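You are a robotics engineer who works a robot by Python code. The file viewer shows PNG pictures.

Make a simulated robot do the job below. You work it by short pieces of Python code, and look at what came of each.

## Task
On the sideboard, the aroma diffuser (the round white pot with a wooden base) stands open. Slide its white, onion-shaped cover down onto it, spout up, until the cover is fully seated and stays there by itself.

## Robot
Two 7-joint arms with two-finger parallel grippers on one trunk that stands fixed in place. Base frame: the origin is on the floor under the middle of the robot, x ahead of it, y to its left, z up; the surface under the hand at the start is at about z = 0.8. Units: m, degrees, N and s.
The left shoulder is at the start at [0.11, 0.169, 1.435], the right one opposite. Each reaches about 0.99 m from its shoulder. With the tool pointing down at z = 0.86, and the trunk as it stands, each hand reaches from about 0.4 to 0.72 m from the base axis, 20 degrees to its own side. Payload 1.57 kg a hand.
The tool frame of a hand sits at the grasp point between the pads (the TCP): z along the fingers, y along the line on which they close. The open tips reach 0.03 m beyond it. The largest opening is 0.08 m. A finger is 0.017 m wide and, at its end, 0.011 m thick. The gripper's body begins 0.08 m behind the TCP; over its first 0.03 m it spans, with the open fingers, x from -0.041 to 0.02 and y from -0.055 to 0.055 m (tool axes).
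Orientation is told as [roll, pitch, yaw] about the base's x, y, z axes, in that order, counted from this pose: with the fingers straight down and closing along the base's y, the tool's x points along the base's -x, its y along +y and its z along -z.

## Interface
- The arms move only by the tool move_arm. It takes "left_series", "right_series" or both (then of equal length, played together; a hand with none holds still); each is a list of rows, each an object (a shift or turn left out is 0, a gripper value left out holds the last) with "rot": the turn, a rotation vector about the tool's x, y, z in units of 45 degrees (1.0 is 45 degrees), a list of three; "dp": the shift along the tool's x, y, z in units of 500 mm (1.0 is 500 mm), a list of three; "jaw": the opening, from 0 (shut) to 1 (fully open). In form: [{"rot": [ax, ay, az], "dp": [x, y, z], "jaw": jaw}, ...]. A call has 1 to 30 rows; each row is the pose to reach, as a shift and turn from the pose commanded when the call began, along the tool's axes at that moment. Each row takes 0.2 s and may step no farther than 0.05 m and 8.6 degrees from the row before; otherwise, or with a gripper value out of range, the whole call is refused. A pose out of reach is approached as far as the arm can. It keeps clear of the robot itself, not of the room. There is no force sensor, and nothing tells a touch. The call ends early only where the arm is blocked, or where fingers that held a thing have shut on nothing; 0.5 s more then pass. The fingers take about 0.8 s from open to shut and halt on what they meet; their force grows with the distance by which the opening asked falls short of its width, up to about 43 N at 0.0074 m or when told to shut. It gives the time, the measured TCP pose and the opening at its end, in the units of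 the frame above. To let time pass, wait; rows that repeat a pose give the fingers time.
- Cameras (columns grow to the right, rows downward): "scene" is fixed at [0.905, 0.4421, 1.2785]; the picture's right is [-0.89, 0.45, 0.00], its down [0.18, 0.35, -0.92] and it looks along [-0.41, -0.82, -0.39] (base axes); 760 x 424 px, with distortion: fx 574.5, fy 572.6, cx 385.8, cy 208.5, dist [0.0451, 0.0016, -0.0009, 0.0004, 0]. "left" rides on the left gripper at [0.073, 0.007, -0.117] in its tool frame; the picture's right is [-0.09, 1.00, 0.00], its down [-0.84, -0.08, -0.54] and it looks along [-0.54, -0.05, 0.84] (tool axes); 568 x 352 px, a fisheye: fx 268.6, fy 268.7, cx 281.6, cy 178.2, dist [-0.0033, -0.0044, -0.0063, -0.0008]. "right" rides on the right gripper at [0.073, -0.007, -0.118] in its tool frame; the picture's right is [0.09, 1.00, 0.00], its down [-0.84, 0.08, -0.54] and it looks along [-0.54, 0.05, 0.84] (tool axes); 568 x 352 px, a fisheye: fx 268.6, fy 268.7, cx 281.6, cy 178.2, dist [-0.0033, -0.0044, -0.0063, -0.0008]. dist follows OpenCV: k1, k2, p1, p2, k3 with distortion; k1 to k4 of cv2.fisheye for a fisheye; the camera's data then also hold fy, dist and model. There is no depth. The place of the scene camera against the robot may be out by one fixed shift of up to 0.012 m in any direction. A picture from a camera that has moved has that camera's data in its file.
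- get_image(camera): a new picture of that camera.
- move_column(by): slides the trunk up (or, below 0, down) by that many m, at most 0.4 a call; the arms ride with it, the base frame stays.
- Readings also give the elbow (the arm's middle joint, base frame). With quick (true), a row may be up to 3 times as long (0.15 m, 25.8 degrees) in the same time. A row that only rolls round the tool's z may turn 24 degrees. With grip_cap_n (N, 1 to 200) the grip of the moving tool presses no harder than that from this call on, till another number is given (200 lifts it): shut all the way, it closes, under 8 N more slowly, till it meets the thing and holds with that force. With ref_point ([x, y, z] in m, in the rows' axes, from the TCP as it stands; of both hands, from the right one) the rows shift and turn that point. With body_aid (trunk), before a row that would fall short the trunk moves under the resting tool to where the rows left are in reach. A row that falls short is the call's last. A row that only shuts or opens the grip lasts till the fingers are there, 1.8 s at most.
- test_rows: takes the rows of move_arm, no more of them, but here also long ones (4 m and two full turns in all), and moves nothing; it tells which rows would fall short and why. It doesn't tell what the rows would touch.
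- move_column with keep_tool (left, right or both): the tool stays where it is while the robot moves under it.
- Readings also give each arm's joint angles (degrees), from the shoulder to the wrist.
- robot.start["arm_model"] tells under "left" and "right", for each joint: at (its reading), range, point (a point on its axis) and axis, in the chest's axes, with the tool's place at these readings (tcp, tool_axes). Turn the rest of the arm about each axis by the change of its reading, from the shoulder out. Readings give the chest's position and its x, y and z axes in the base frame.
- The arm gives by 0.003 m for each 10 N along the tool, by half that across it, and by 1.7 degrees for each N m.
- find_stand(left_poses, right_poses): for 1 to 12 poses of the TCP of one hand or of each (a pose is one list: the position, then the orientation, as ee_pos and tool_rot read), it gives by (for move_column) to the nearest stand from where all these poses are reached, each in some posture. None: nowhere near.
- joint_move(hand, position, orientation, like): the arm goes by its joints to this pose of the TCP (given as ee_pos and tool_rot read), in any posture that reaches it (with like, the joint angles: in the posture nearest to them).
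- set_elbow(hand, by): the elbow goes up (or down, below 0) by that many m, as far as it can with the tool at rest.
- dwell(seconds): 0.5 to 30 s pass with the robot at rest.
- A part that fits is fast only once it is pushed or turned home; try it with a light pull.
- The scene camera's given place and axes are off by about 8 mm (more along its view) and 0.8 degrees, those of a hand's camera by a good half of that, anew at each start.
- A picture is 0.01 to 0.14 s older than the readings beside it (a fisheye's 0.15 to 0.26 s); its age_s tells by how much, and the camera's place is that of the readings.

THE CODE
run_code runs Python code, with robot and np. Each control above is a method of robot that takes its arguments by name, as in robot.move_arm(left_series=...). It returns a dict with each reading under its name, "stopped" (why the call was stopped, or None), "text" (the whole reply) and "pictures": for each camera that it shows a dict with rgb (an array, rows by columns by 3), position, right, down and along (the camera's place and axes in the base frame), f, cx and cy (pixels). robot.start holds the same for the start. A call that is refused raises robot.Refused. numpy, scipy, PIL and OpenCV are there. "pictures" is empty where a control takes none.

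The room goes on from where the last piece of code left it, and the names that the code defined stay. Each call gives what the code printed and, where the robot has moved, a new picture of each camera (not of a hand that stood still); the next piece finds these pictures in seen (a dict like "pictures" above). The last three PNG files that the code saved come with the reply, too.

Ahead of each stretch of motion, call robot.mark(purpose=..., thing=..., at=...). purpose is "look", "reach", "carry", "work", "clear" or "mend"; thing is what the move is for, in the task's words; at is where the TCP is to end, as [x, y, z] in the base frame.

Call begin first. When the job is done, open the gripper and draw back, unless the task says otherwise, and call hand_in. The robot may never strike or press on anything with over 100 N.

Request:
begin()

```text
The code runs in /workdir/runs/start0.
t: 0.0
left_ee_pos: [0.7079, 0.0813, 1.0909]
left_tool_rot: [0.1, 0.1, 0.0]
left_grip_width: 0.0801
left_joint angles: [16.0, 34.2, -16.3, 0.6, 6.9, -34.3, 17.6]
left_elbow: [0.5171, 0.1397, 1.3502]
right_ee_pos: [0.6125, -0.3662, 1.1783]
right_tool_rot: [0.1, 0.0, 0.0]
right_grip_width: 0.0801
right_joint angles: [71.4, 37.3, -30.6, 5.0, 22.0, -39.6, -0.9]
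right_elbow: [0.4182, -0.3649, 1.3983]
trunk travel left (down, up): [-0.749, 0.141]
chest position: [0.0053, -0.0014, 1.349]
chest axes: [[1.0, 0.0004, -0.0034], [-0.0004, 1.0, 0.0008], [0.0034, -0.0008, 1.0]]
at 0 s; pictures: scene, right, left
```

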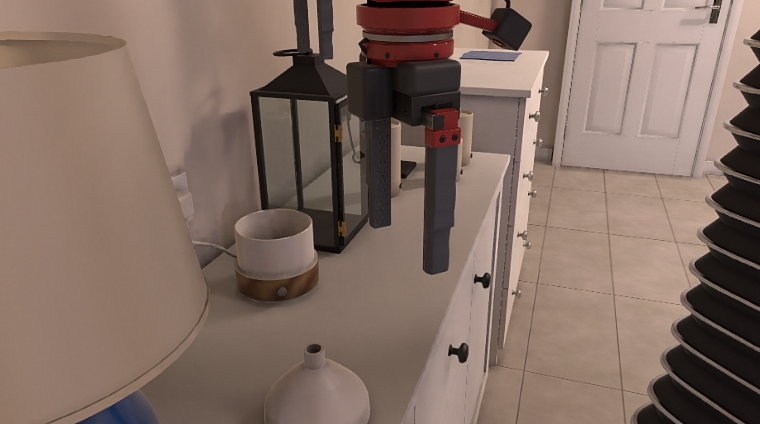

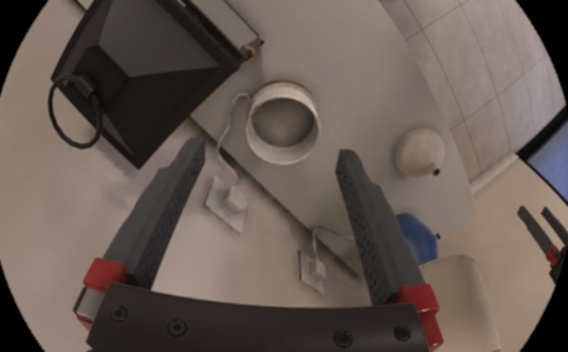

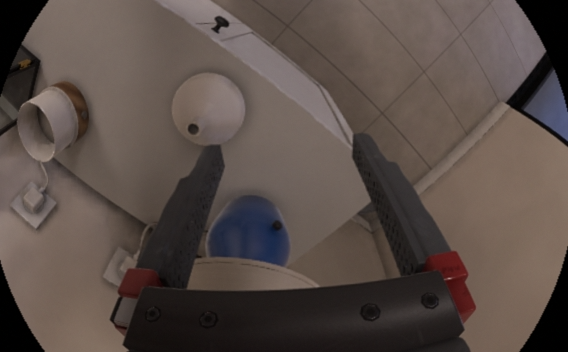

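```python
import cv2, json
from PIL import Image
S=robot.start
print(S.keys())
for k,p in S['pictures'].items():
    print(k,{a:(b if a!='rgb' else b.shape) for a,b in p.items()})
print(S['arm_model'])
def save(im,name,scale=2,crop=None):
    if crop is not None:
        x0,y0,x1,y1=crop; im=im[y0:y1,x0:x1]
    im=cv2.resize(im,None,fx=scale,fy=scale,interpolation=cv2.INTER_CUBIC)
    Image.fromarray(im).save(name)
P0=S['pictures']
save(P0['scene']['rgb'],'s.png',2)
save(P0['left']['rgb'],'l.png',3)
save(P0['right']['rgb'],'r.png',3)
```

```text
dict_keys(['stopped', 'text', 't', 'left_ee_pos', 'left_tool_rot', 'left_grip_width', 'left_joint angles', 'left_elbow', 'right_ee_pos', 'right_tool_rot', 'right_grip_width', 'right_joint angles', 'right_elbow', 'trunk travel left (down, up)', 'chest position', 'chest axes', 'pictures', 'arm_model'])
scene {'position': array([0.905 , 0.4421, 1.2785]), 'right': array([-0.8938,  0.4485,  0.    ]), 'down': array([ 0.1756,  0.3499, -0.9202]), 'along': array([-0.4127, -0.8224, -0.3915]), 'f': 574.5, 'cx': 385.8, 'cy': 208.5, 'fy': 572.6, 'dist': array([ 0.0451,  0.0016, -0.0009,  0.0004,  0.    ]), 'model': 'radial', 'age_s': 0.037, 'rgb': (424, 760, 3)}
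right {'position': array([ 0.5393, -0.3729,  1.2964]), 'right': array([-0.0943,  0.9956,  0.0019]), 'down': array([0.8372, 0.0782, 0.5413]), 'along': array([ 0.5387,  0.0527, -0.8408]), 'f': 268.6, 'cx': 281.6, 'cy': 178.2, 'fy': 268.7, 'dist': array([-0.0033, -0.0044, -0.0063, -0.0008]), 'model': 'fisheye', 'age_s': 0.184, 'rgb': (352, 568, 3)}
left {'position': array([0.6354, 0.0878, 1.2093]), 'right': array([9.030e-02, 9.959e-01, 7.000e-04]), 'down': array([ 0.8388, -0.0764,  0.5389]), 'along': array([ 0.5367, -0.0481, -0.8424]), 'f': 268.6, 'cx': 281.6, 'cy': 178.2, 'fy': 268.7, 'dist': array([-0.0033, -0.0044, -0.0063, -0.0008]), 'model': 'fisheye', 'age_s': 0.176, 'rgb': (352, 568, 3)}
{'left': {'at': [16.01, 34.22, -16.32, 0.62, 6.92, -34.33, 17.59], 'range': [[-141.0, 141.0], [-24.0, 37.0], [-36.0, 36.0], [-17.0, 37.0], [-164.0, 164.0], [-39.0, 39.0], [-172.0, 172.0]], 'point': [[0.1052, 0.1706, 0.0858], [0.1883, 0.1941, -0.0677], [0.2985, 0.209, -0.0427], [0.5137, 0.1416, 0.0042], [0.5671, 0.1246, 0.0175], [0.7001, 0.0826, -0.0381], [0.7004, 0.0825, -0.0981]], 'axis': [[-0.0034, 0.0008, 1.0], [0.8272, -2.8837, 0.0052], [-0.4276, -0.1191, 1.9501], [-1.0929, -3.8186, -0.4729], [-0.9278, 0.294, -0.2298], [-0.9055, -2.8601, -0.003], [-0.005, 0.0005, 1.0]], 'slides': [False, False, False, False, False, False, False], 'tcp': [0.7012, 0.0825, -0.2531], 'tool_axes': [[-1.0, -0.0003, -0.005], [-0.0003, 1.0, -0.0005], [0.005, -0.0005, -1.0]]}, 'right': {'at': [71.41, 37.3, -30.64, 4.97, 21.98, -39.6, -0.95], 'range': [[-141.0, 141.0], [-24.0, 37.0], [-36.0, 36.0], [-17.0, 37.0], [-164.0, 164.0], [-39.0, 39.0], [-172.0, 172.0]], 'point': [[0.1052, -0.1682, 0.0861], [0.1345, -0.254, -0.0599], [0.1938, -0.3388, -0.0196], [0.4113, -0.3607, 0.0495], [0.4616, -0.3615, 0.0776],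 [0.6028, -0.3638, 0.0496], [0.6032, -0.3639, -0.0104]], 'axis': [[0.0034, -0.0008, -1.0], [-2.8435, -0.9562, -0.0088], [0.2441, -0.709, -1.8541], [-0.7893, -3.6963, 1.3095], [0.8732, -0.0139, 0.4872], [-0.0485, -2.9996, 0.0016], [0.006, -0.0006, -1.0]], 'slides': [False, False, False, False, False, False, False], 'tcp': [0.6041, -0.364, -0.1654], 'tool_axes': [[-1.0, -0.0004, -0.006], [-0.0004, 1.0, -0.0006], [0.006, -0.0006, -1.0]]}}
at 0 s; pictures: s.png, l.png, r.png
```

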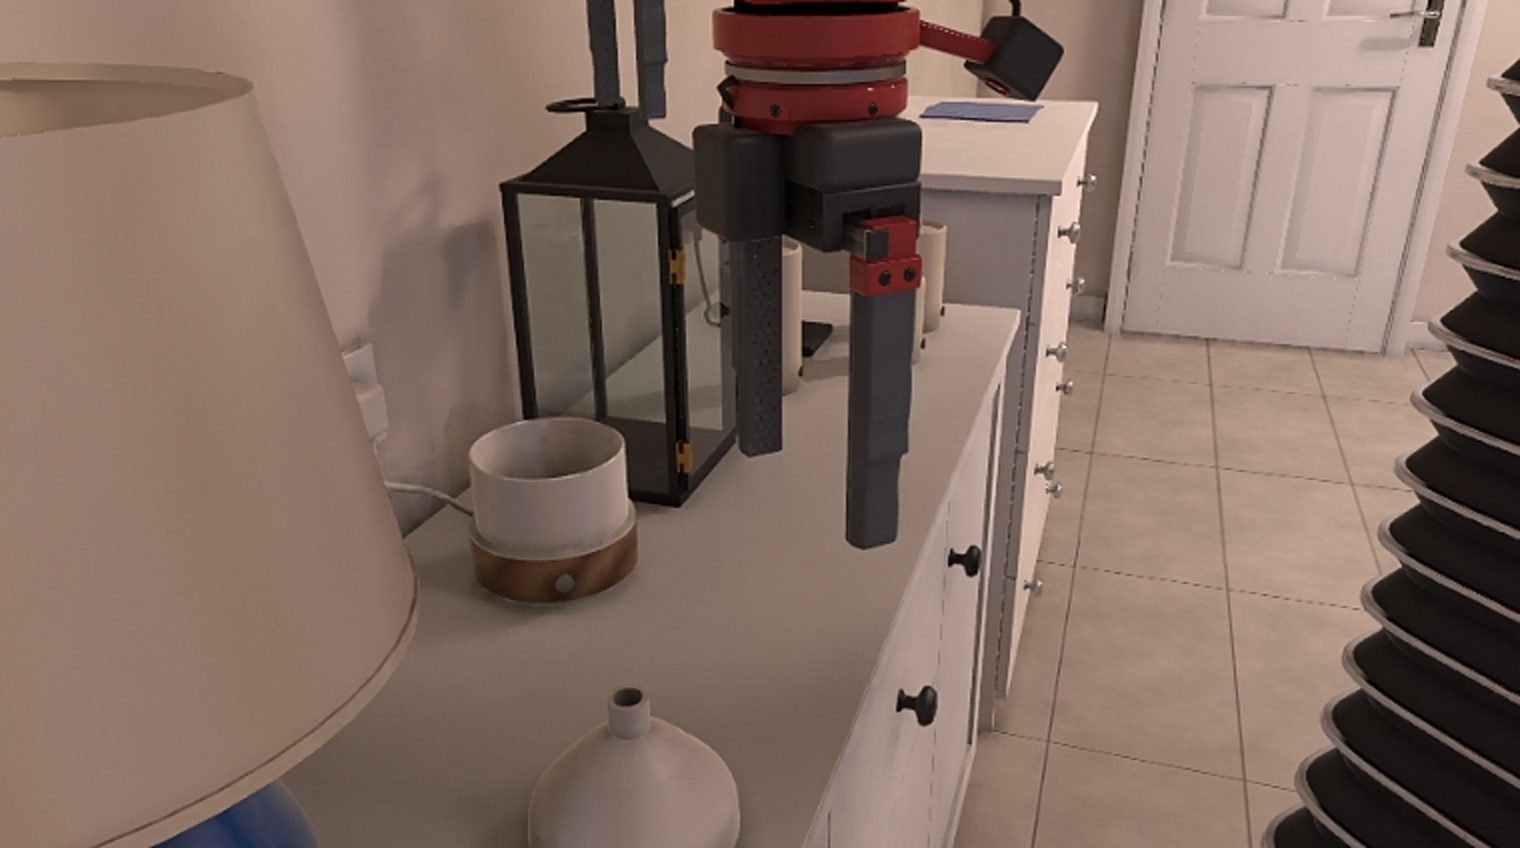

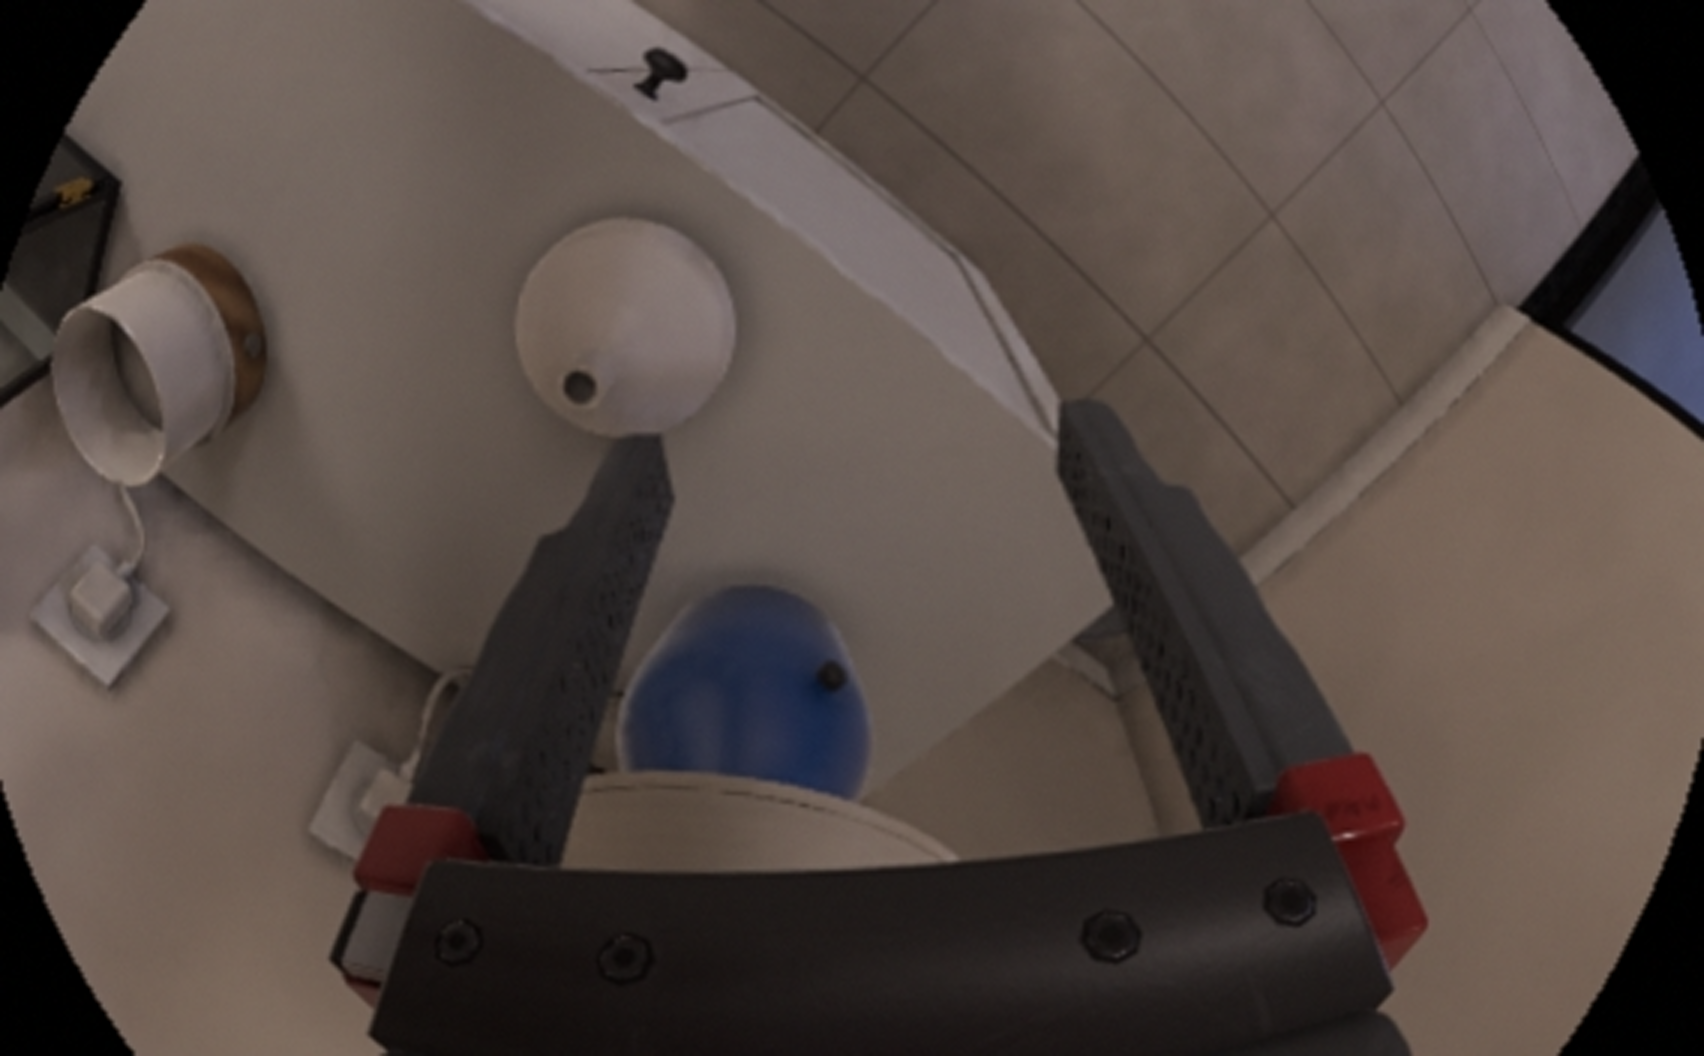

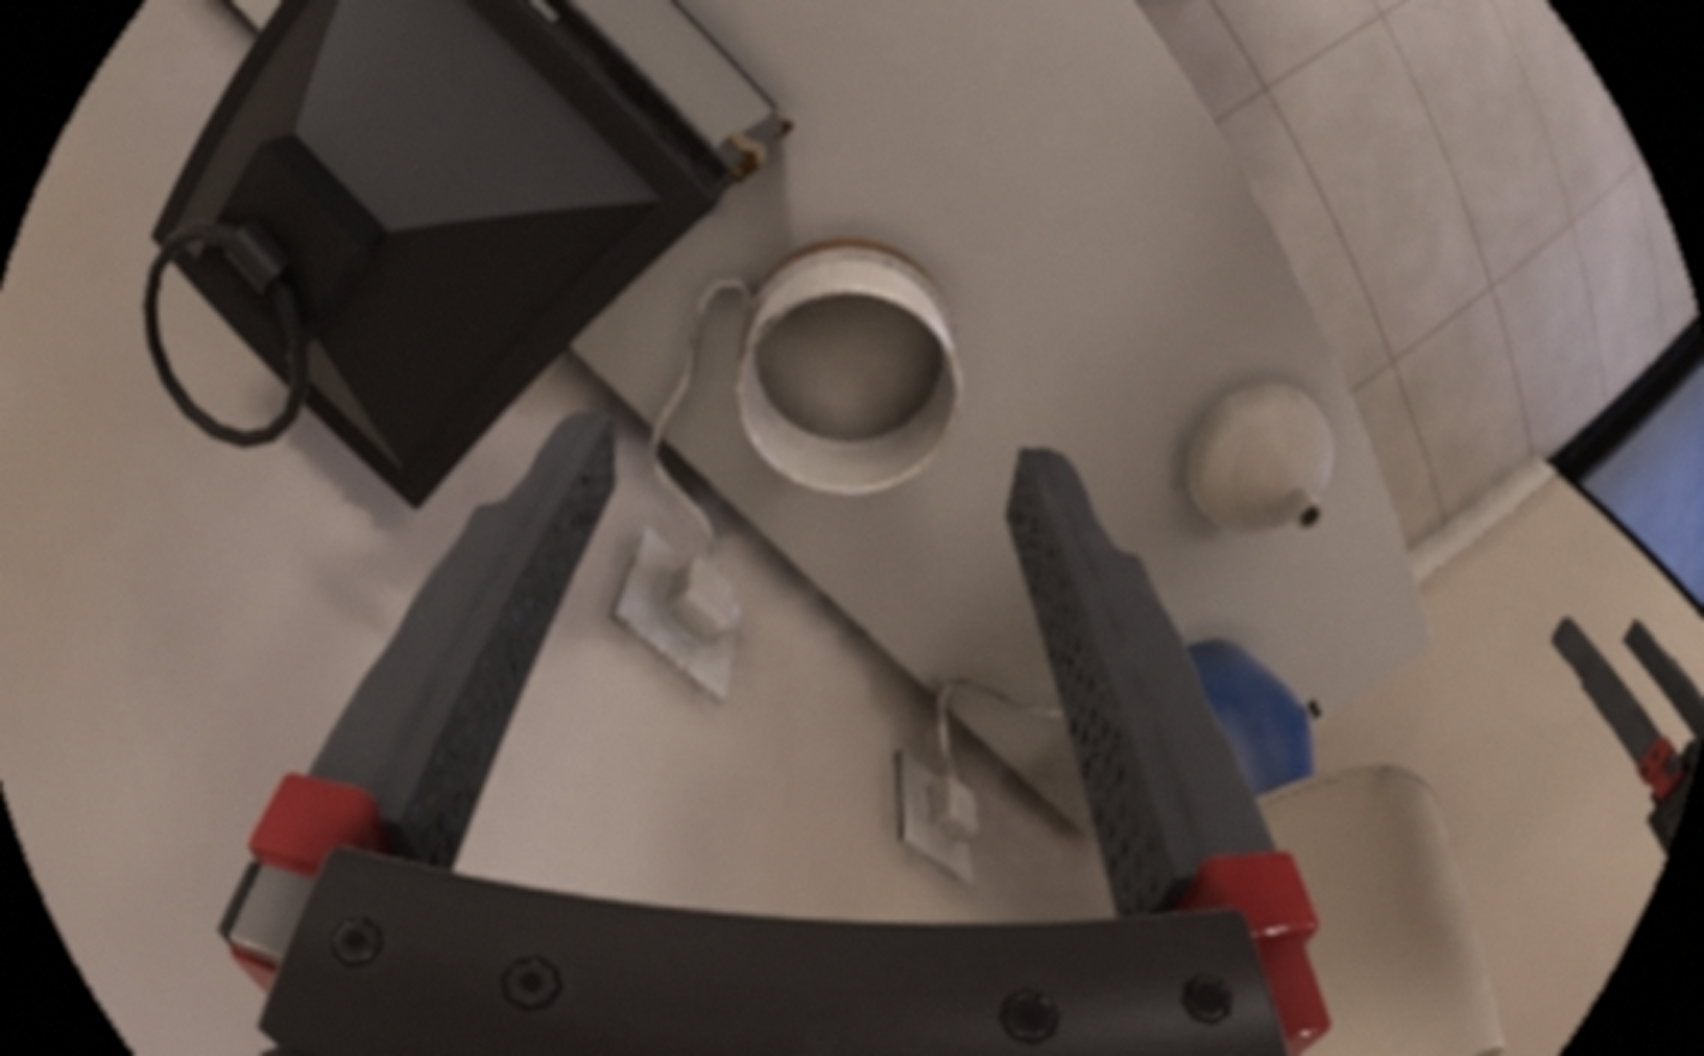

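```python
from scipy.optimize import least_squares
from scipy.spatial.transform import Rotation as Rot
def Kof(p): return np.array([[p['f'],0,p['cx']],[0,p['fy'],p['cy']],[0,0,1.]])
def Rof(p):
    R=np.array([p['right'],p['down'],p['along']]).T
    u,s,vt=np.linalg.svd(R); return u@vt
def ray(p,uv):
    uv=np.array(uv,float).reshape(-1,1,2)
    if p['model']=='fisheye':
        n=cv2.fisheye.undistortPoints(uv,Kof(p),np.array(p['dist'],float))
    else:
        n=cv2.undistortPoints(uv,Kof(p),np.array(p['dist'],float))
    n=n.reshape(-1,2); d=np.c_[n,np.ones(len(n))]@Rof(p).T
    d/=np.linalg.norm(d,axis=1)[:,None]
    return d if len(d)>1 else d[0]
def proj(p,X):
    X=np.array(X,float).reshape(-1,3)
    c=(X-p['position'])@Rof(p)
    if p['model']=='fisheye':
        r=np.hypot(c[:,0],c[:,1]); th=np.arctan2(r,c[:,2]); k=p['dist']
        td=th*(1+k[0]*th**2+k[1]*th**4+k[2]*th**6+k[3]*th**8)
        x=c[:,0]/np.maximum(r,1e-12)*td; y=c[:,1]/np.maximum(r,1e-12)*td
    else:
        a=c[:,0]/c[:,2]; b=c[:,1]/c[:,2]; r2=a*a+b*b; k1,k2,p1,p2,k3=p['dist']
        g=1+k1*r2+k2*r2**2+k3*r2**3
        x=a*g+2*p1*a*b+p2*(r2+2*a*a); y=b*g+p1*(r2+2*b*b)+2*p2*a*b
    return np.c_[p['f']*x+p['cx'],p['fy']*y+p['cy']]
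def tri(obs):
    A=np.zeros((3,3));b=np.zeros(3)
    for p,uv in obs:
        d=ray(p,uv);M=np.eye(3)-np.outer(d,d);A+=M;b+=M@p['position']
    X=np.linalg.solve(A,b)
    return X,[np.round(proj(p,X)[0]-uv,1) for p,uv in obs]
def onz(p,uv,z):
    d=ray(p,uv); return p['position']+d*(z-p['position'][2])/d[2]
sc,L0,R0=P0['scene'],P0['left'],P0['right']
def u(x,y,s): return ((x+0.5)/s-0.5,(y+0.5)/s-0.5)
print('spout',tri([(sc,u(628,696,2)),(L0,u(580,386,3)),(R0,u(1310,516,3))]))
print('spout LR',tri([(L0,u(580,386,3)),(R0,u(1310,516,3))]))
print('spout SL',tri([(sc,u(628,696,2)),(L0,u(580,386,3))]))
print('rim',tri([(sc,u(548,448,2)),(L0,u(109,396,3)),(R0,u(850,388,3))]))
print('button',tri([(sc,u(565,583,2)),(L0,u(254,345,3))]))
save(sc['rgb'],'a.png',7,(220,195,335,315))
save(sc['rgb'],'b.png',8,(250,330,385,424))
save(L0['rgb'],'c.png',6,(0,55,260,175))
```

```text
spout (array([ 0.7489434 , -0.04272012,  0.8980028 ]), [array([-1.3,  4.3]), array([-4.1,  1.5]), array([ 2. , -0.7])])
spout LR (array([ 0.75309009, -0.04055335,  0.88954726]), [array([-0. ,  1.7]), array([ 0.3, -1.1])])
spout SL (array([ 0.74713811, -0.03553324,  0.90596195]), [array([2.3, 1.4]), array([-1.2,  1.9])])
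rim (array([ 0.69869247, -0.35283862,  0.90380492]), [array([0.2, 4.4]), array([-3.5,  1.8]), array([ 1.3, -0.2])])
button (array([ 0.71261881, -0.2711038 ,  0.83617469]), [array([2.1, 1.8]), array([-1.2,  1.9])])
at 0 s; pictures: a.png, b.png, c.png
```

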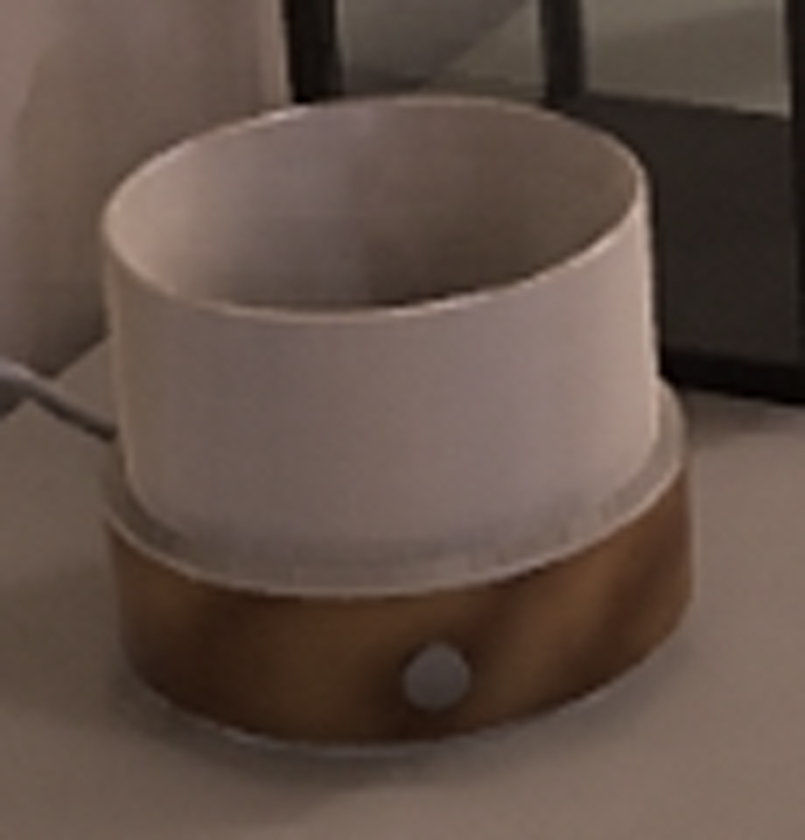

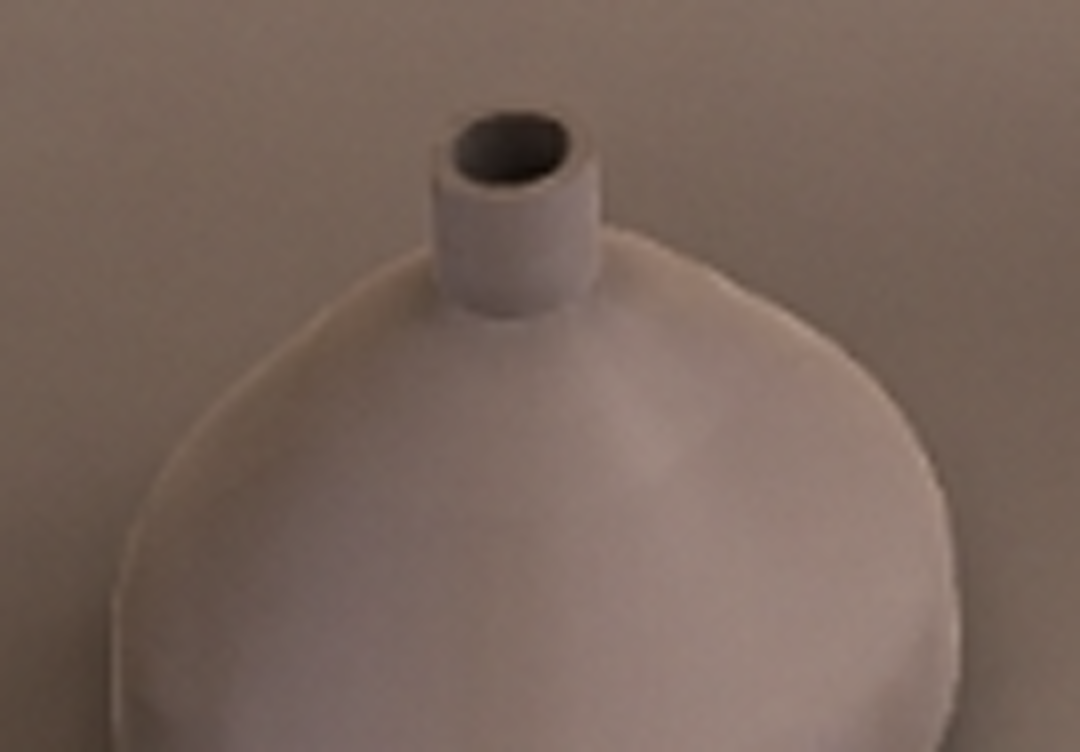

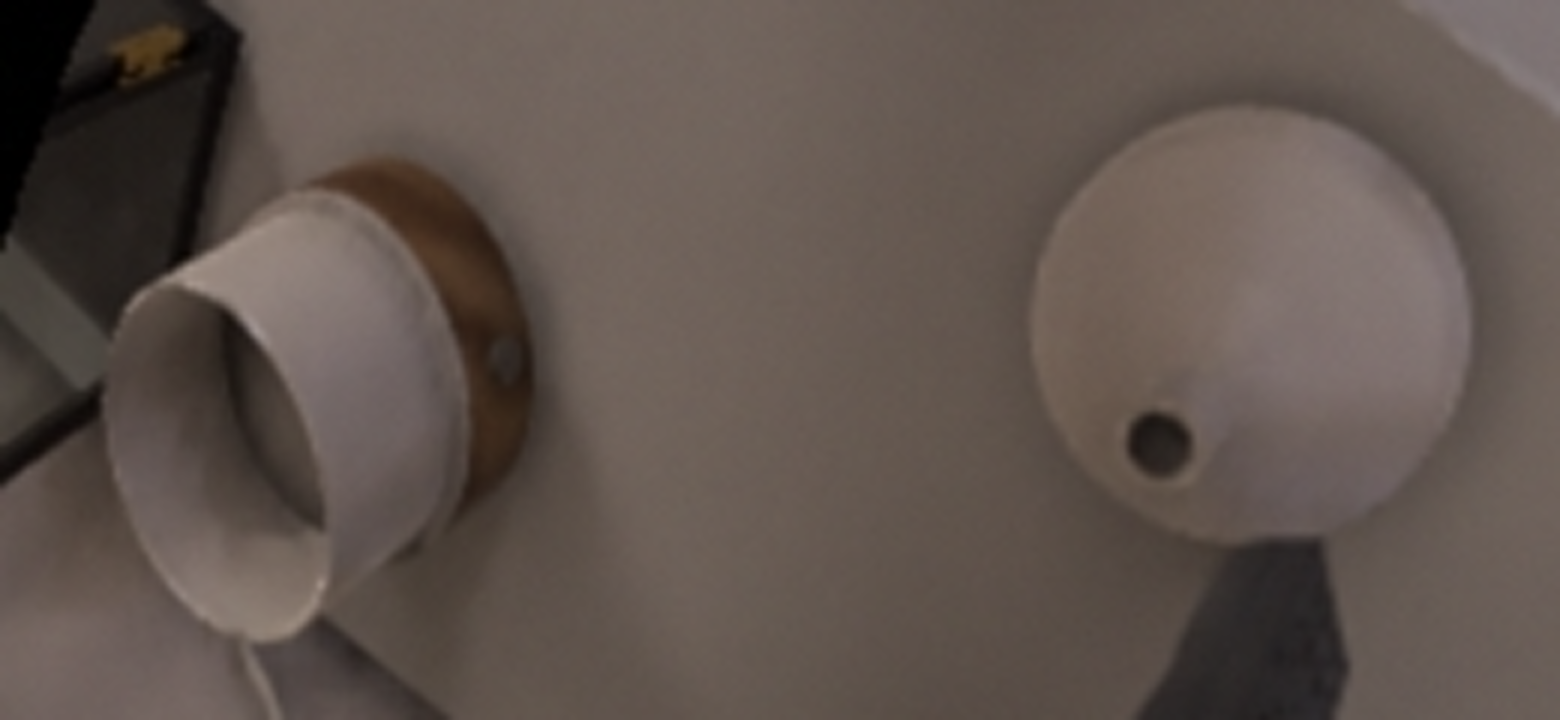

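```python
import inspect
print([m for m in dir(robot) if not m.startswith('_')])
r=robot.get_image(camera='scene'); print(r.keys()); print(r['text'])
a=r['pictures']['scene']['rgb'].astype(float); print(np.std(a-sc['rgb']))
for hand in ['left','right']:
  for yaw in [0,-45,45]:
    poses=[[0.75,-0.04,0.92,0,0,yaw],[0.75,-0.04,1.06,0,0,yaw],[0.70,-0.35,1.06,0,0,yaw],[0.70,-0.35,0.95,0,0,yaw]]
    try:
        r=robot.find_stand(**{hand+'_poses':poses}); print(hand,yaw,r['text'])
    except Exception as e: print(hand,e)
```

```text
['Refused', 'start']
dict_keys(['stopped', 'text', 'taken', 'pictures'])
taken
1.1084963437863085
left 0 by: None
left -45 by: None
left 45 by: None
right 0 by: None
right -45 by: None
right 45 by: None
at 0 s; pictures: scene
```

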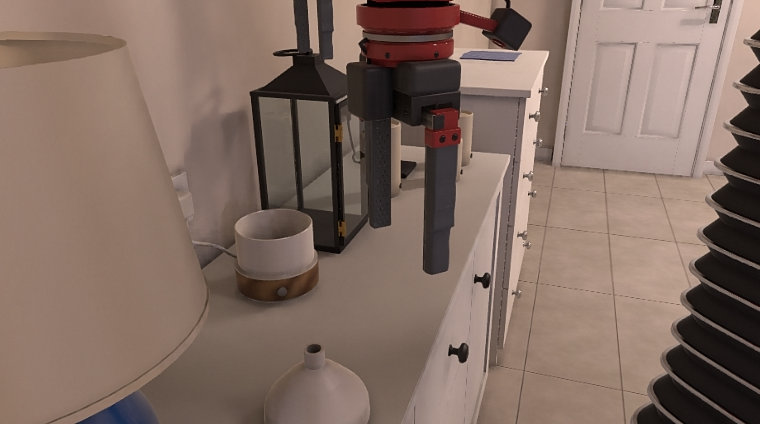

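```python
import time
t0=time.time()
for hand in ['right','left']:
  for pitch in [0,-15,-30,-45]:
    out=[]
    for ps in [[0.75,-0.04,0.91],[0.75,-0.04,1.05],[0.70,-0.35,1.05],[0.70,-0.35,0.95]]:
        try:
            r=robot.find_stand(**{hand+'_poses':[ps+[0,pitch,0]]}); out.append(r['by'])
        except Exception as e: out.append(str(e))
    print(hand,pitch,out,time.time()-t0)
```

```text
right 0 [None, None, 0.0, -0.1] 0.6234631538391113
right -15 [-0.2, -0.1, 0.0, -0.1] 1.0900170803070068
right -30 [-0.1, 0.0, 0.0, 0.0] 1.5474603176116943
right -45 [-0.1, 0.0, 0.0, 0.0] 2.0406618118286133
left 0 [None, None, None, None] 2.549684524536133
left -15 [-0.2, -0.1, None, None] 3.0372047424316406
left -30 [-0.1, 0.0, None, None] 3.5515520572662354
left -45 [-0.1, 0.0, None, None] 4.056307077407837
at 0 s; pictures: scene
```

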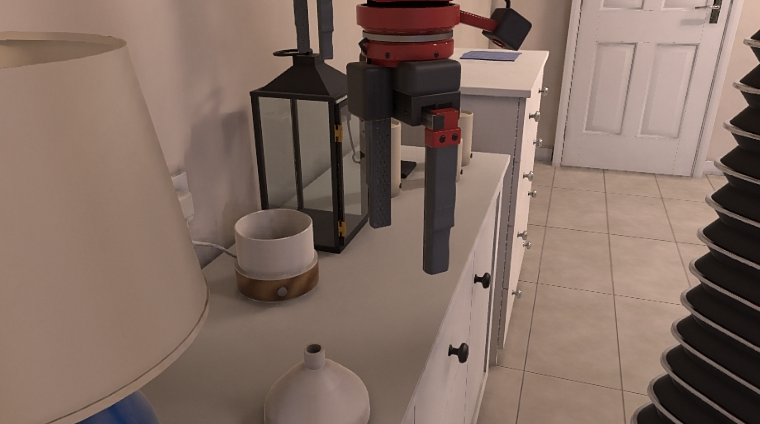

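```python
def avg(cam,n=8):
    acc=0
    for i in range(n):
        p=robot.get_image(camera=cam)['pictures'][cam]; acc=acc+p['rgb'].astype(float)
    q=dict(p); q['f32']=(acc/n).astype(np.float32); q['rgb']=np.clip(acc/n+0.5,0,255).astype(np.uint8); return q
sc=avg('scene');L0=avg('left');R0=avg('right')
def view(p,name,crop,scale,pts=None,lines=None,gain=None,grid=10):
    x0,y0,x1,y1=crop
    im=p.get('f32',p['rgb']).astype(np.float32)[y0:y1,x0:x1]
    lo,hi=np.percentile(im,0.5),np.percentile(im,99.8)
    if gain is not None: lo,hi=gain
    im=cv2.resize(im,None,fx=scale,fy=scale,interpolation=cv2.INTER_CUBIC)
    im=np.clip((im-lo)/(hi-lo)*255,0,255).astype(np.uint8).copy()
    T=lambda q:((q[0]-x0+0.5)*scale-0.5,(q[1]-y0+0.5)*scale-0.5)
    if grid:
        for x in range((x0//grid+1)*grid,x1,grid):
            X=int(round(T((x,0))[0])); cv2.line(im,(X,0),(X,8),(255,255,0),1); cv2.putText(im,str(x),(X-12,22),0,0.4,(255,255,0),1)
        for y in range((y0//grid+1)*grid,y1,grid):
            Y=int(round(T((0,y))[1])); cv2.line(im,(0,Y),(8,Y),(255,255,0),1); cv2.putText(im,str(y),(10,Y+4),0,0.4,(255,255,0),1)
    cols=[(0,255,0),(255,0,0),(0,200,255),(255,0,255),(255,255,0),(255,128,0)]
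    if pts is not None:
        for j,P in enumerate(pts):
            for q in np.array(P).reshape(-1,2):
                a=T(q); cv2.circle(im,(int(a[0]*16),int(a[1]*16)),24,cols[j%6],-1,cv2.LINE_AA,4)
    if lines is not None:
        for j,P in enumerate(lines):
            a=np.array([T(q) for q in P]); cv2.polylines(im,[np.clip(a*16,-1e6,1e6).astype(np.int32)],False,cols[j%6],1,cv2.LINE_AA,4)
    Image.fromarray(im).save(name)
view(R0,'a.png',(225,65,340,180),9)
view(R0,'b.png',(380,115,460,190),12)
view(sc,'c.png',(230,0,470,290),4,grid=20)
```

```text
at 0 s; pictures: a.png, b.png, c.png
```

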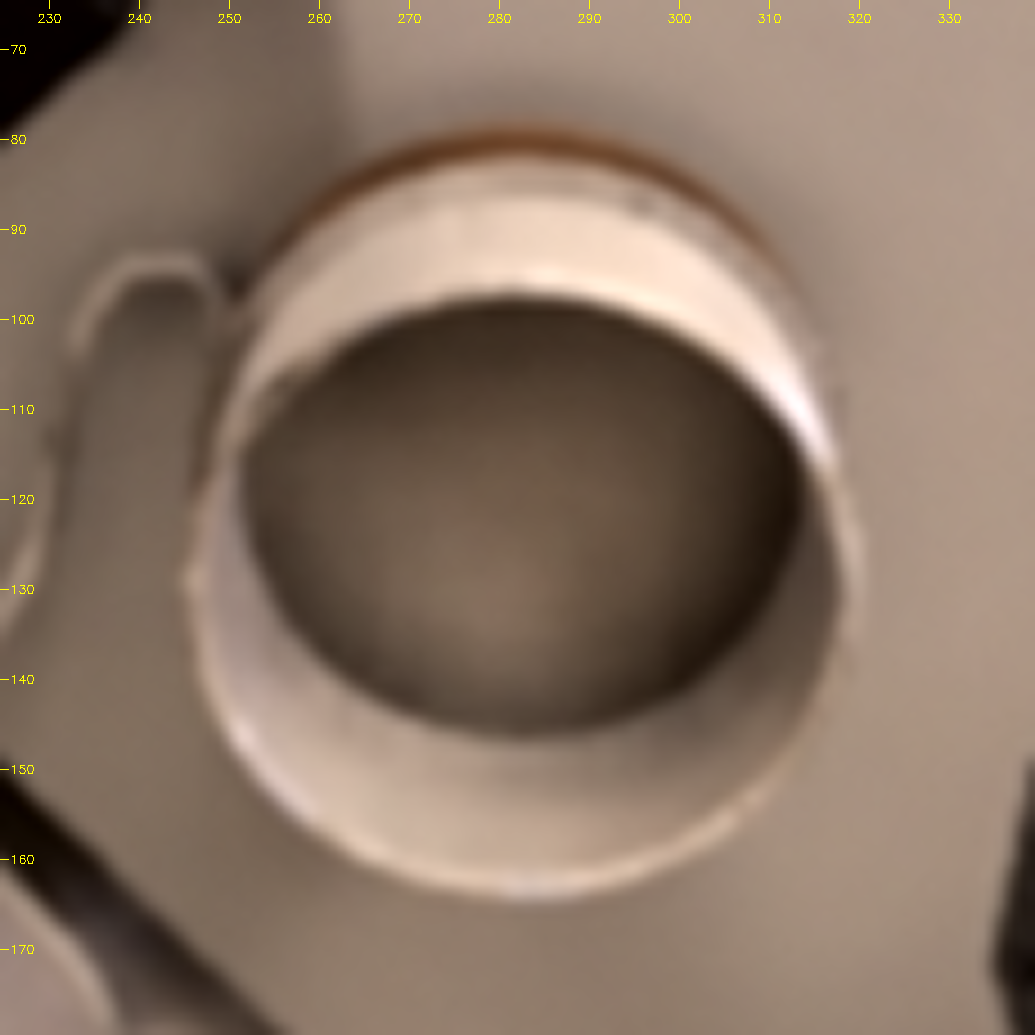

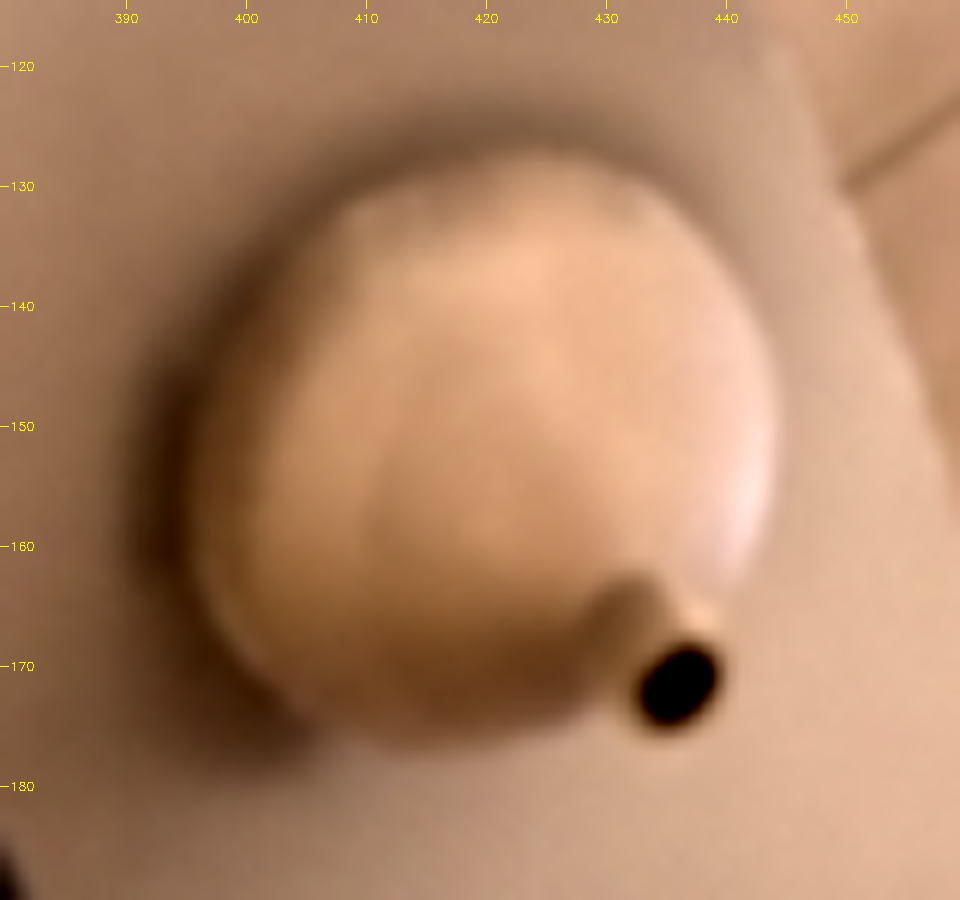

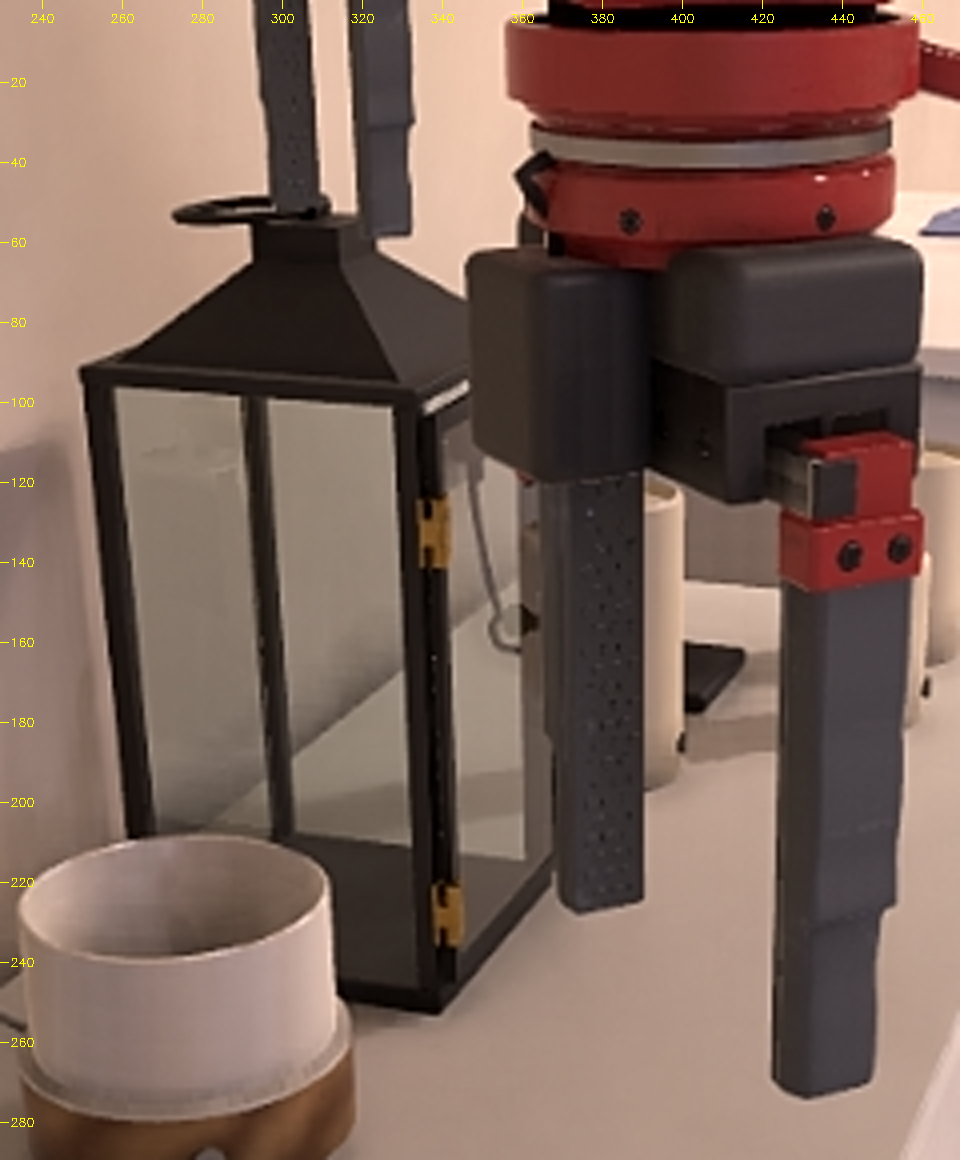

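```python
np.set_printoptions(precision=4,suppress=True,linewidth=160)
print('eave back',tri([(sc,(250,92)),(R0,u(417,507,3))]))
print('eave front',tri([(sc,(334,98)),(R0,u(722,195,3))]))
print('hinge up',tri([(sc,(338,133)),(R0,u(745,157,3))]))
print('hinge low',tri([(sc,(341.5,228)),(R0,u(786,127,3)),(L0,u(73,191,3))]))
print('lantern foot',tri([(sc,(339,253)),(L0,u(120,183,3))]))
print('eave far',onz(R0,u(153,237,3),1.07))
print('cap',tri([(sc,(314,55)),(R0,u(300,135,3))]))
for z in [0.795]:
    print('front edge',[onz(L0,u(*q,3),z) for q in [(460,0),(800,240),(1058,445)]],[onz(R0,u(*q,3),z) for q in [(1135,0),(1350,390),(1433,640)]])
    print('back edge',[onz(L0,u(*q,3),z) for q in [(165,478),(440,672)]],[onz(R0,u(*q,3),z) for q in [(570,350),(1080,835)]])
print('plug',tri([(L0,u(100,598,3)),(R0,u(708,598,3))]))
print('plug2',tri([(L0,u(385,800,3)),(R0,u(957,810,3))]))
print('lamp sw',tri([(L0,u(831,677,3)),(R0,u(1315,709,3))]))
print('knob',tri([(L0,u(665,66,3)),(sc,u(924,705,2))]))
# FK
AM=S['arm_model']
def fk(hand,q,chest=None,axes=None,pts=False):
    m=AM[hand]; T=np.eye(4); P=[]
    for i in range(7):
        a=np.array(m['axis'][i]);p=np.array(m['point'][i])
        P.append(T[:3,:3]@p+T[:3,3])
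        R=Rot.from_rotvec(a*np.radians(q[i]-m['at'][i])).as_matrix()
        Ti=np.eye(4);Ti[:3,:3]=R;Ti[:3,3]=p-R@p;T=T@Ti
    C=np.array(S['chest axes'] if axes is None else axes).T; c=np.array(S['chest position'] if chest is None else chest)
    pos=C@(T[:3,:3]@np.array(m['tcp'])+T[:3,3])+c; R=C@T[:3,:3]@np.array(m['tool_axes']).T
    if pts: return pos,R,np.array(P)@C.T+c
    return pos,R
print(fk('right',AM['right']['at'],pts=True)); print(fk('left',AM['left']['at'],pts=True))
```

```text
eave back (array([ 0.6786, -0.5062,  1.0832]), [array([0.3, 0.2]), array([-0.2,  0.6])])
eave front (array([ 0.5732, -0.4016,  1.0841]), [array([-0.1, -0. ]), array([ 0.1, -0.2])])
hinge up (array([ 0.5686, -0.4023,  1.0266]), [array([-0.4, -0. ]), array([ 0.3, -0.5])])
hinge low (array([ 0.5677, -0.3992,  0.8518]), [array([0.6, 2.9]), array([ 1.2, -1.5]), array([-2.3,  2.6])])
lantern foot (array([ 0.5773, -0.3832,  0.815 ]), [array([2.2, 1.6]), array([-1.3,  2.1])])
eave far [ 0.5787 -0.6231  1.07  ]
cap (array([ 0.5569, -0.5017,  1.1331]), [array([5.6, 1.9]), array([-5.5, 12.9])])
front edge [array([ 0.5548, -0.1045,  0.795 ]), array([0.7177, 0.057 , 0.795 ]), array([0.848 , 0.1934, 0.795 ])] [array([ 0.4609, -0.2036,  0.795 ]), array([0.6926, 0.0305, 0.795 ]), array([0.9314, 0.2714, 0.795 ])]
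back edge [array([ 0.7984, -0.4583,  0.795 ]), array([ 0.9949, -0.2575,  0.795 ])] [array([ 0.7289, -0.5419,  0.795 ]), array([ 1.2204, -0.0528,  0.795 ])]
plug (array([ 0.8223, -0.4249,  0.9275]), [array([-0. ,  1.4]), array([ 0.2, -1.6])])
plug2 (array([ 0.9966, -0.2473,  0.9301]), [array([-0. ,  2.7]), array([ 0.1, -2.4])])
lamp sw (array([0.9304, 0.0533, 0.8901]), [array([0. , 1.2]), array([ 0.1, -0.8])])
knob (array([0.6163, 0.028 , 0.9028]), [array([ 3.9, -5.7]), array([-7.2, -1.7])])
(array([ 0.609 , -0.365 ,  1.1813]), array([[-1.    , -0.0008,  0.0026],
       [-0.0008,  1.    ,  0.0002],
       [-0.0026,  0.0002, -1.    ]]), array([[ 0.1109, -0.1696,  1.4346],
       [ 0.1397, -0.2553,  1.2884],
       [ 0.1992, -0.3401,  1.3285],
       [ 0.4169, -0.362 ,  1.3968],
       [ 0.4673, -0.3628,  1.4247],
       [ 0.6084, -0.365 ,  1.3963],
       [ 0.6086, -0.3651,  1.3363]]))
(array([0.7056, 0.0816, 1.0936]), array([[-1.    , -0.0007,  0.0016],
       [-0.0007,  1.    ,  0.0003],
       [-0.0016,  0.0003, -1.    ]]), array([[0.1107, 0.1692, 1.4346],
       [0.1933, 0.1928, 1.2808],
       [0.3036, 0.2078, 1.3055],
       [0.519 , 0.1404, 1.3516],
       [0.5724, 0.1234, 1.3647],
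       [0.7052, 0.0815, 1.3086],
       [0.7053, 0.0815, 1.2486]]))
at 0 s; pictures: none, as the robot has not moved
```

```python
RD=np.diag([-1.,1,-1])
def Rrpy(rpy): return Rot.from_euler('xyz',rpy,degrees=True).as_matrix()@RD
def rpyR(R): return Rot.from_matrix(R@RD).as_euler('xyz',degrees=True)
def ik(hand,pos,R,q0,dz=0,w=1e-5):
    rg=np.array(AM[hand]['range']); ch=np.array(S['chest position'])+[0.003,0,dz-0.003]
    q0=np.clip(q0,rg[:,0]+0.6,rg[:,1]-0.6)
    sc_=np.array([np.linalg.norm(a) for a in AM[hand]['axis']])
    def f(q):
        p,Rm=fk(hand,q,ch)
        return np.r_[p-pos,0.3*Rot.from_matrix(Rm@R.T).as_rotvec(),w*(q-q0)*sc_]
    s=least_squares(f,q0,bounds=(rg[:,0]+0.5,rg[:,1]-0.5))
    return s.x,np.linalg.norm(s.fun[:6])
qR=np.array(AM['right']['at'])
for dz in [0,-0.05,-0.1,-0.15,-0.2]:
  for pitch in [-20,-30,-40]:
    q=qR; print('dz',dz,'pitch',pitch)
    for ps,yaw in [([0.70,-0.15,1.05],0),([0.74,-0.04,0.905],10),([0.69,-0.35,1.04],-20),([0.69,-0.35,0.93],-20)]:
        q,e=ik('right',np.array(ps),Rrpy([0,pitch,yaw]),q,dz)
        print('   ',np.round(q,1),round(e,4),'elbow',fk('right',q,np.array(S['chest position'])+[0,0,dz],pts=True)[2][3])
```

```text
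dz 0 pitch -20
    [ 47.9  33.9 -35.5  -1.6   3.1 -23.   23.9] 0.0 elbow [ 0.4675 -0.1998  1.3544]
    [ 14.7  23.1 -18.3   3.2 -16.3 -22.2  12. ] 0.0 elbow [ 0.5123 -0.1041  1.2142]
    [ 50.5  34.2 -24.1  -5.5   3.7 -19.1  17.2] 0.0 elbow [ 0.4782 -0.3023  1.3741]
    [ 44.9  27.7 -20.3  -4.3 -12.7 -16.2  21.5] 0.0 elbow [ 0.4992 -0.3066  1.2842]
dz 0 pitch -30
    [ 44.5  36.5 -35.5  -6.5   5.9 -14.6  26.5] 0.002 elbow [ 0.4612 -0.1716  1.377 ]
    [ 17.4  24.2 -21.6  -1.9 -26.3 -14.1  26.8] 0.0 elbow [ 0.5093 -0.1002  1.2361]
    [ 47.1  35.2 -23.5  -9.6   1.  -11.3  21.1] 0.0 elbow [ 0.4823 -0.2815  1.3871]
    [ 29.6  28.7 -10.7  -9.4 -21.   -6.7  29.3] 0.0 elbow [ 0.5232 -0.2748  1.296 ]
dz 0 pitch -40
    [ 35.5  36.5 -35.5 -12.2 -20.   -5.6  57.3] 0.0017 elbow [ 0.4571 -0.1165  1.377 ]
    [ 28.   20.5 -31.1  -4.2 -69.  -11.6  63.6] 0.0 elbow [ 0.4768 -0.103   1.2133]
    [ 54.5  34.6 -35.5 -11.3 -34.   -6.8  68.7] 0.0007 elbow [ 0.4603 -0.239   1.3602]
    [  60.9   23.7  -35.5  -16.5 -122.6  -13.   140.5] 0.0016 elbow [ 0.4563 -0.288   1.2585]
dz -0.05 pitch -20
    [ 50.1  36.5 -35.5   0.1  11.2 -26.1  22.4] 0.0037 elbow [ 0.4593 -0.2055  1.327 ]
    [ 20.8  25.5 -23.1   2.  -15.  -23.2  15.9] 0.0 elbow [ 0.5109 -0.1143  1.2064]
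    [ 58.5  36.5 -28.8  -3.2  10.2 -23.   18.3] 0.0 elbow [ 0.4543 -0.3063  1.343 ]
    [ 53.8  29.8 -26.9  -3.5  -8.5 -19.   23.4] 0.0 elbow [ 0.4787 -0.3119  1.266 ]
dz -0.05 pitch -30
    [ 48.4  36.5 -35.5  -1.9   7.9 -21.1  23.7] 0.0289 elbow [ 0.4602 -0.1952  1.327 ]
    [ 26.2  26.  -28.3  -1.6 -24.6 -16.6  28.9] 0.0 elbow [ 0.4979 -0.1154  1.2195]
    [ 66.7  36.5 -35.5  -2.5   6.3 -19.9  25.7] 0.0109 elbow [ 0.4346 -0.3035  1.327 ]
    [ 62.   29.  -34.8  -4.8 -22.7 -15.   39.6] 0.0 elbow [ 0.4555 -0.3009  1.2588]
dz -0.05 pitch -40
    [ 41.5  36.5 -35.5  -7.6  -5.3 -10.7  37.8] 0.0447 elbow [ 0.4608 -0.1532  1.327 ]
    [ 32.5  23.7 -35.   -4.3 -55.  -12.7  56.9] 0.0 elbow [ 0.4731 -0.1123  1.2069]
    [ 61.6  36.5 -35.5  -6.8  -4.4 -11.8  36.9] 0.0255 elbow [ 0.4452 -0.2741  1.327 ]
    [ 56.4  28.8 -35.5 -10.4 -60.5  -8.9  84.3] 0.0155 elbow [ 0.4655 -0.2615  1.2567]
dz -0.1 pitch -20
    [ 52.5  36.5 -35.5   4.4  12.1 -31.8  23.5] 0.0093 elbow [ 0.4575 -0.2203  1.277 ]
    [ 27.   26.8 -27.8   3.3 -13.7 -26.2  17.3] 0.0 elbow [ 0.5013 -0.1254  1.1791]
    [ 70.2  35.2 -35.3   4.5   7.3 -31.4  23.8] 0.0 elbow [ 0.4276 -0.3303  1.2662]
    [ 66.7  29.4 -35.4   1.4  -9.9 -25.5  24.6] 0.0 elbow [ 0.4428 -0.3237  1.2128]
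dz -0.1 pitch -30
    [ 51.8  36.5 -35.5   3.4   9.5 -28.4  23.3] 0.0393 elbow [ 0.4581 -0.2158  1.277 ]
    [ 34.2  27.2 -33.9   0.4 -21.1 -20.4  27.1] 0.0 elbow [ 0.4819 -0.132   1.1893]
    [ 69.9  36.5 -35.5   2.2   7.8 -26.5  24.5] 0.0242 elbow [ 0.4265 -0.3215  1.277 ]
    [ 63.8  33.4 -35.5  -4.7  -6.2 -16.1  32.3] 0.0 elbow [ 0.4464 -0.2979  1.2495]
dz -0.1 pitch -40
    [ 50.4  36.5 -35.5   1.2   6.3 -23.1  24. ] 0.0665 elbow [ 0.4591 -0.2073  1.277 ]
    [ 32.1  28.9 -35.5  -5.1 -36.  -12.3  51. ] 0.0 elbow [ 0.4718 -0.1075  1.2074]
    [ 68.   36.5 -35.5  -0.2   3.6 -20.9  26.6] 0.0496 elbow [ 0.4315 -0.3107  1.277 ]
    [ 54.8  33.7 -35.5 -11.1 -37.3  -7.1  70.5] 0.0041 elbow [ 0.4616 -0.2433  1.2528]
dz -0.15 pitch -20
    [ 54.3  36.5 -35.5   8.3  13.1 -36.7  25.3] 0.0029 elbow [ 0.4557 -0.2311  1.227 ]
    [ 30.8  27.9 -30.5   5.5 -11.9 -29.9  17.1] 0.0 elbow [ 0.4938 -0.1326  1.1442]
    [ 69.8  34.5 -34.4   8.7   6.2 -36.9  23.7] 0.0 elbow [ 0.4297 -0.3373  1.212 ]
    [ 68.2  32.9 -35.5   1.9   0.2 -27.4  23.9] 0.0 elbow [ 0.4361 -0.3248  1.1953]
dz -0.15 pitch -30
    [ 54.1  36.5 -35.5   8.1  10.7 -34.4  24.6] 0.0347 elbow [ 0.456  -0.2296  1.227 ]
    [ 37.2  30.2 -35.5   1.2 -12.1 -22.6  25.8] 0.0 elbow [ 0.4746 -0.139   1.1698]
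    [ 72.2  36.5 -35.5   6.7   8.9 -32.3  25.1] 0.0233 elbow [ 0.4201 -0.3342  1.227 ]
    [ 66.   36.5 -35.5  -3.4   5.9 -18.7  26.2] 0.0064 elbow [ 0.4362 -0.2996  1.227 ]
dz -0.15 pitch -40
    [ 53.7  36.5 -35.5   7.4   8.2 -31.4  23.9] 0.0658 elbow [ 0.4563 -0.2276  1.227 ]
    [ 33.3  33.4 -35.5  -4.9 -14.9 -13.2  39.1] 0.0 elbow [ 0.4651 -0.1101  1.1997]
    [ 71.5  36.5 -35.5   5.7   6.1 -28.9  24.9] 0.0535 elbow [ 0.4221 -0.3304  1.227 ]
    [ 60.1  36.5 -35.5  -7.9  -7.1 -10.4  40.6] 0.0182 elbow [ 0.4478 -0.2654  1.227 ]
dz -0.2 pitch -20
    [ 52.1  36.5 -33.   10.   14.6 -38.5  24.7] 0.0213 elbow [ 0.4628 -0.2358  1.1831]
    [ 31.7  29.8 -30.6   6.9  -7.2 -32.7  17.2] 0.0 elbow [ 0.4925 -0.1366  1.1157]
    [ 66.1  36.5 -30.2   9.1  13.  -38.5  23.5] 0.006 elbow [ 0.4346 -0.3406  1.1899]
    [ 70.1  34.8 -35.5   4.1   6.1 -30.8  23.8] 0.0 elbow [ 0.4284 -0.3294  1.1626]
dz -0.2 pitch -30
    [ 55.4  36.5 -35.5  11.8  11.4 -38.5  26.3] 0.0192 elbow [ 0.4545 -0.2377  1.177 ]
    [ 38.8  33.4 -35.5   2.1  -2.2 -24.7  24.4] 0.0 elbow [ 0.469  -0.144   1.1502]
    [ 73.6  36.5 -35.5  10.6   9.4 -37.   26.3] 0.0109 elbow [ 0.416  -0.3417  1.177 ]
    [ 69.3  36.5 -35.5   1.3   7.6 -25.2  24.6] 0.0228 elbow [ 0.4281 -0.3183  1.177 ]
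dz -0.2 pitch -40
    [ 55.4  36.5 -35.5  12.    9.  -37.   25.4] 0.0509 elbow [ 0.4546 -0.2373  1.177 ]
    [ 36.1  36.5 -35.5  -3.3  -0.1 -15.8  29.9] 0.0057 elbow [ 0.4577 -0.1201  1.177 ]
    [ 73.4  36.5 -35.5  10.4   6.9 -34.7  25.5] 0.0428 elbow [ 0.4167 -0.3404  1.177 ]
    [ 66.9  36.5 -35.5  -1.5   2.7 -19.   27.6] 0.0466 elbow [ 0.434  -0.3049  1.177 ]
at 0 s; pictures: none, as the robot has not moved
```

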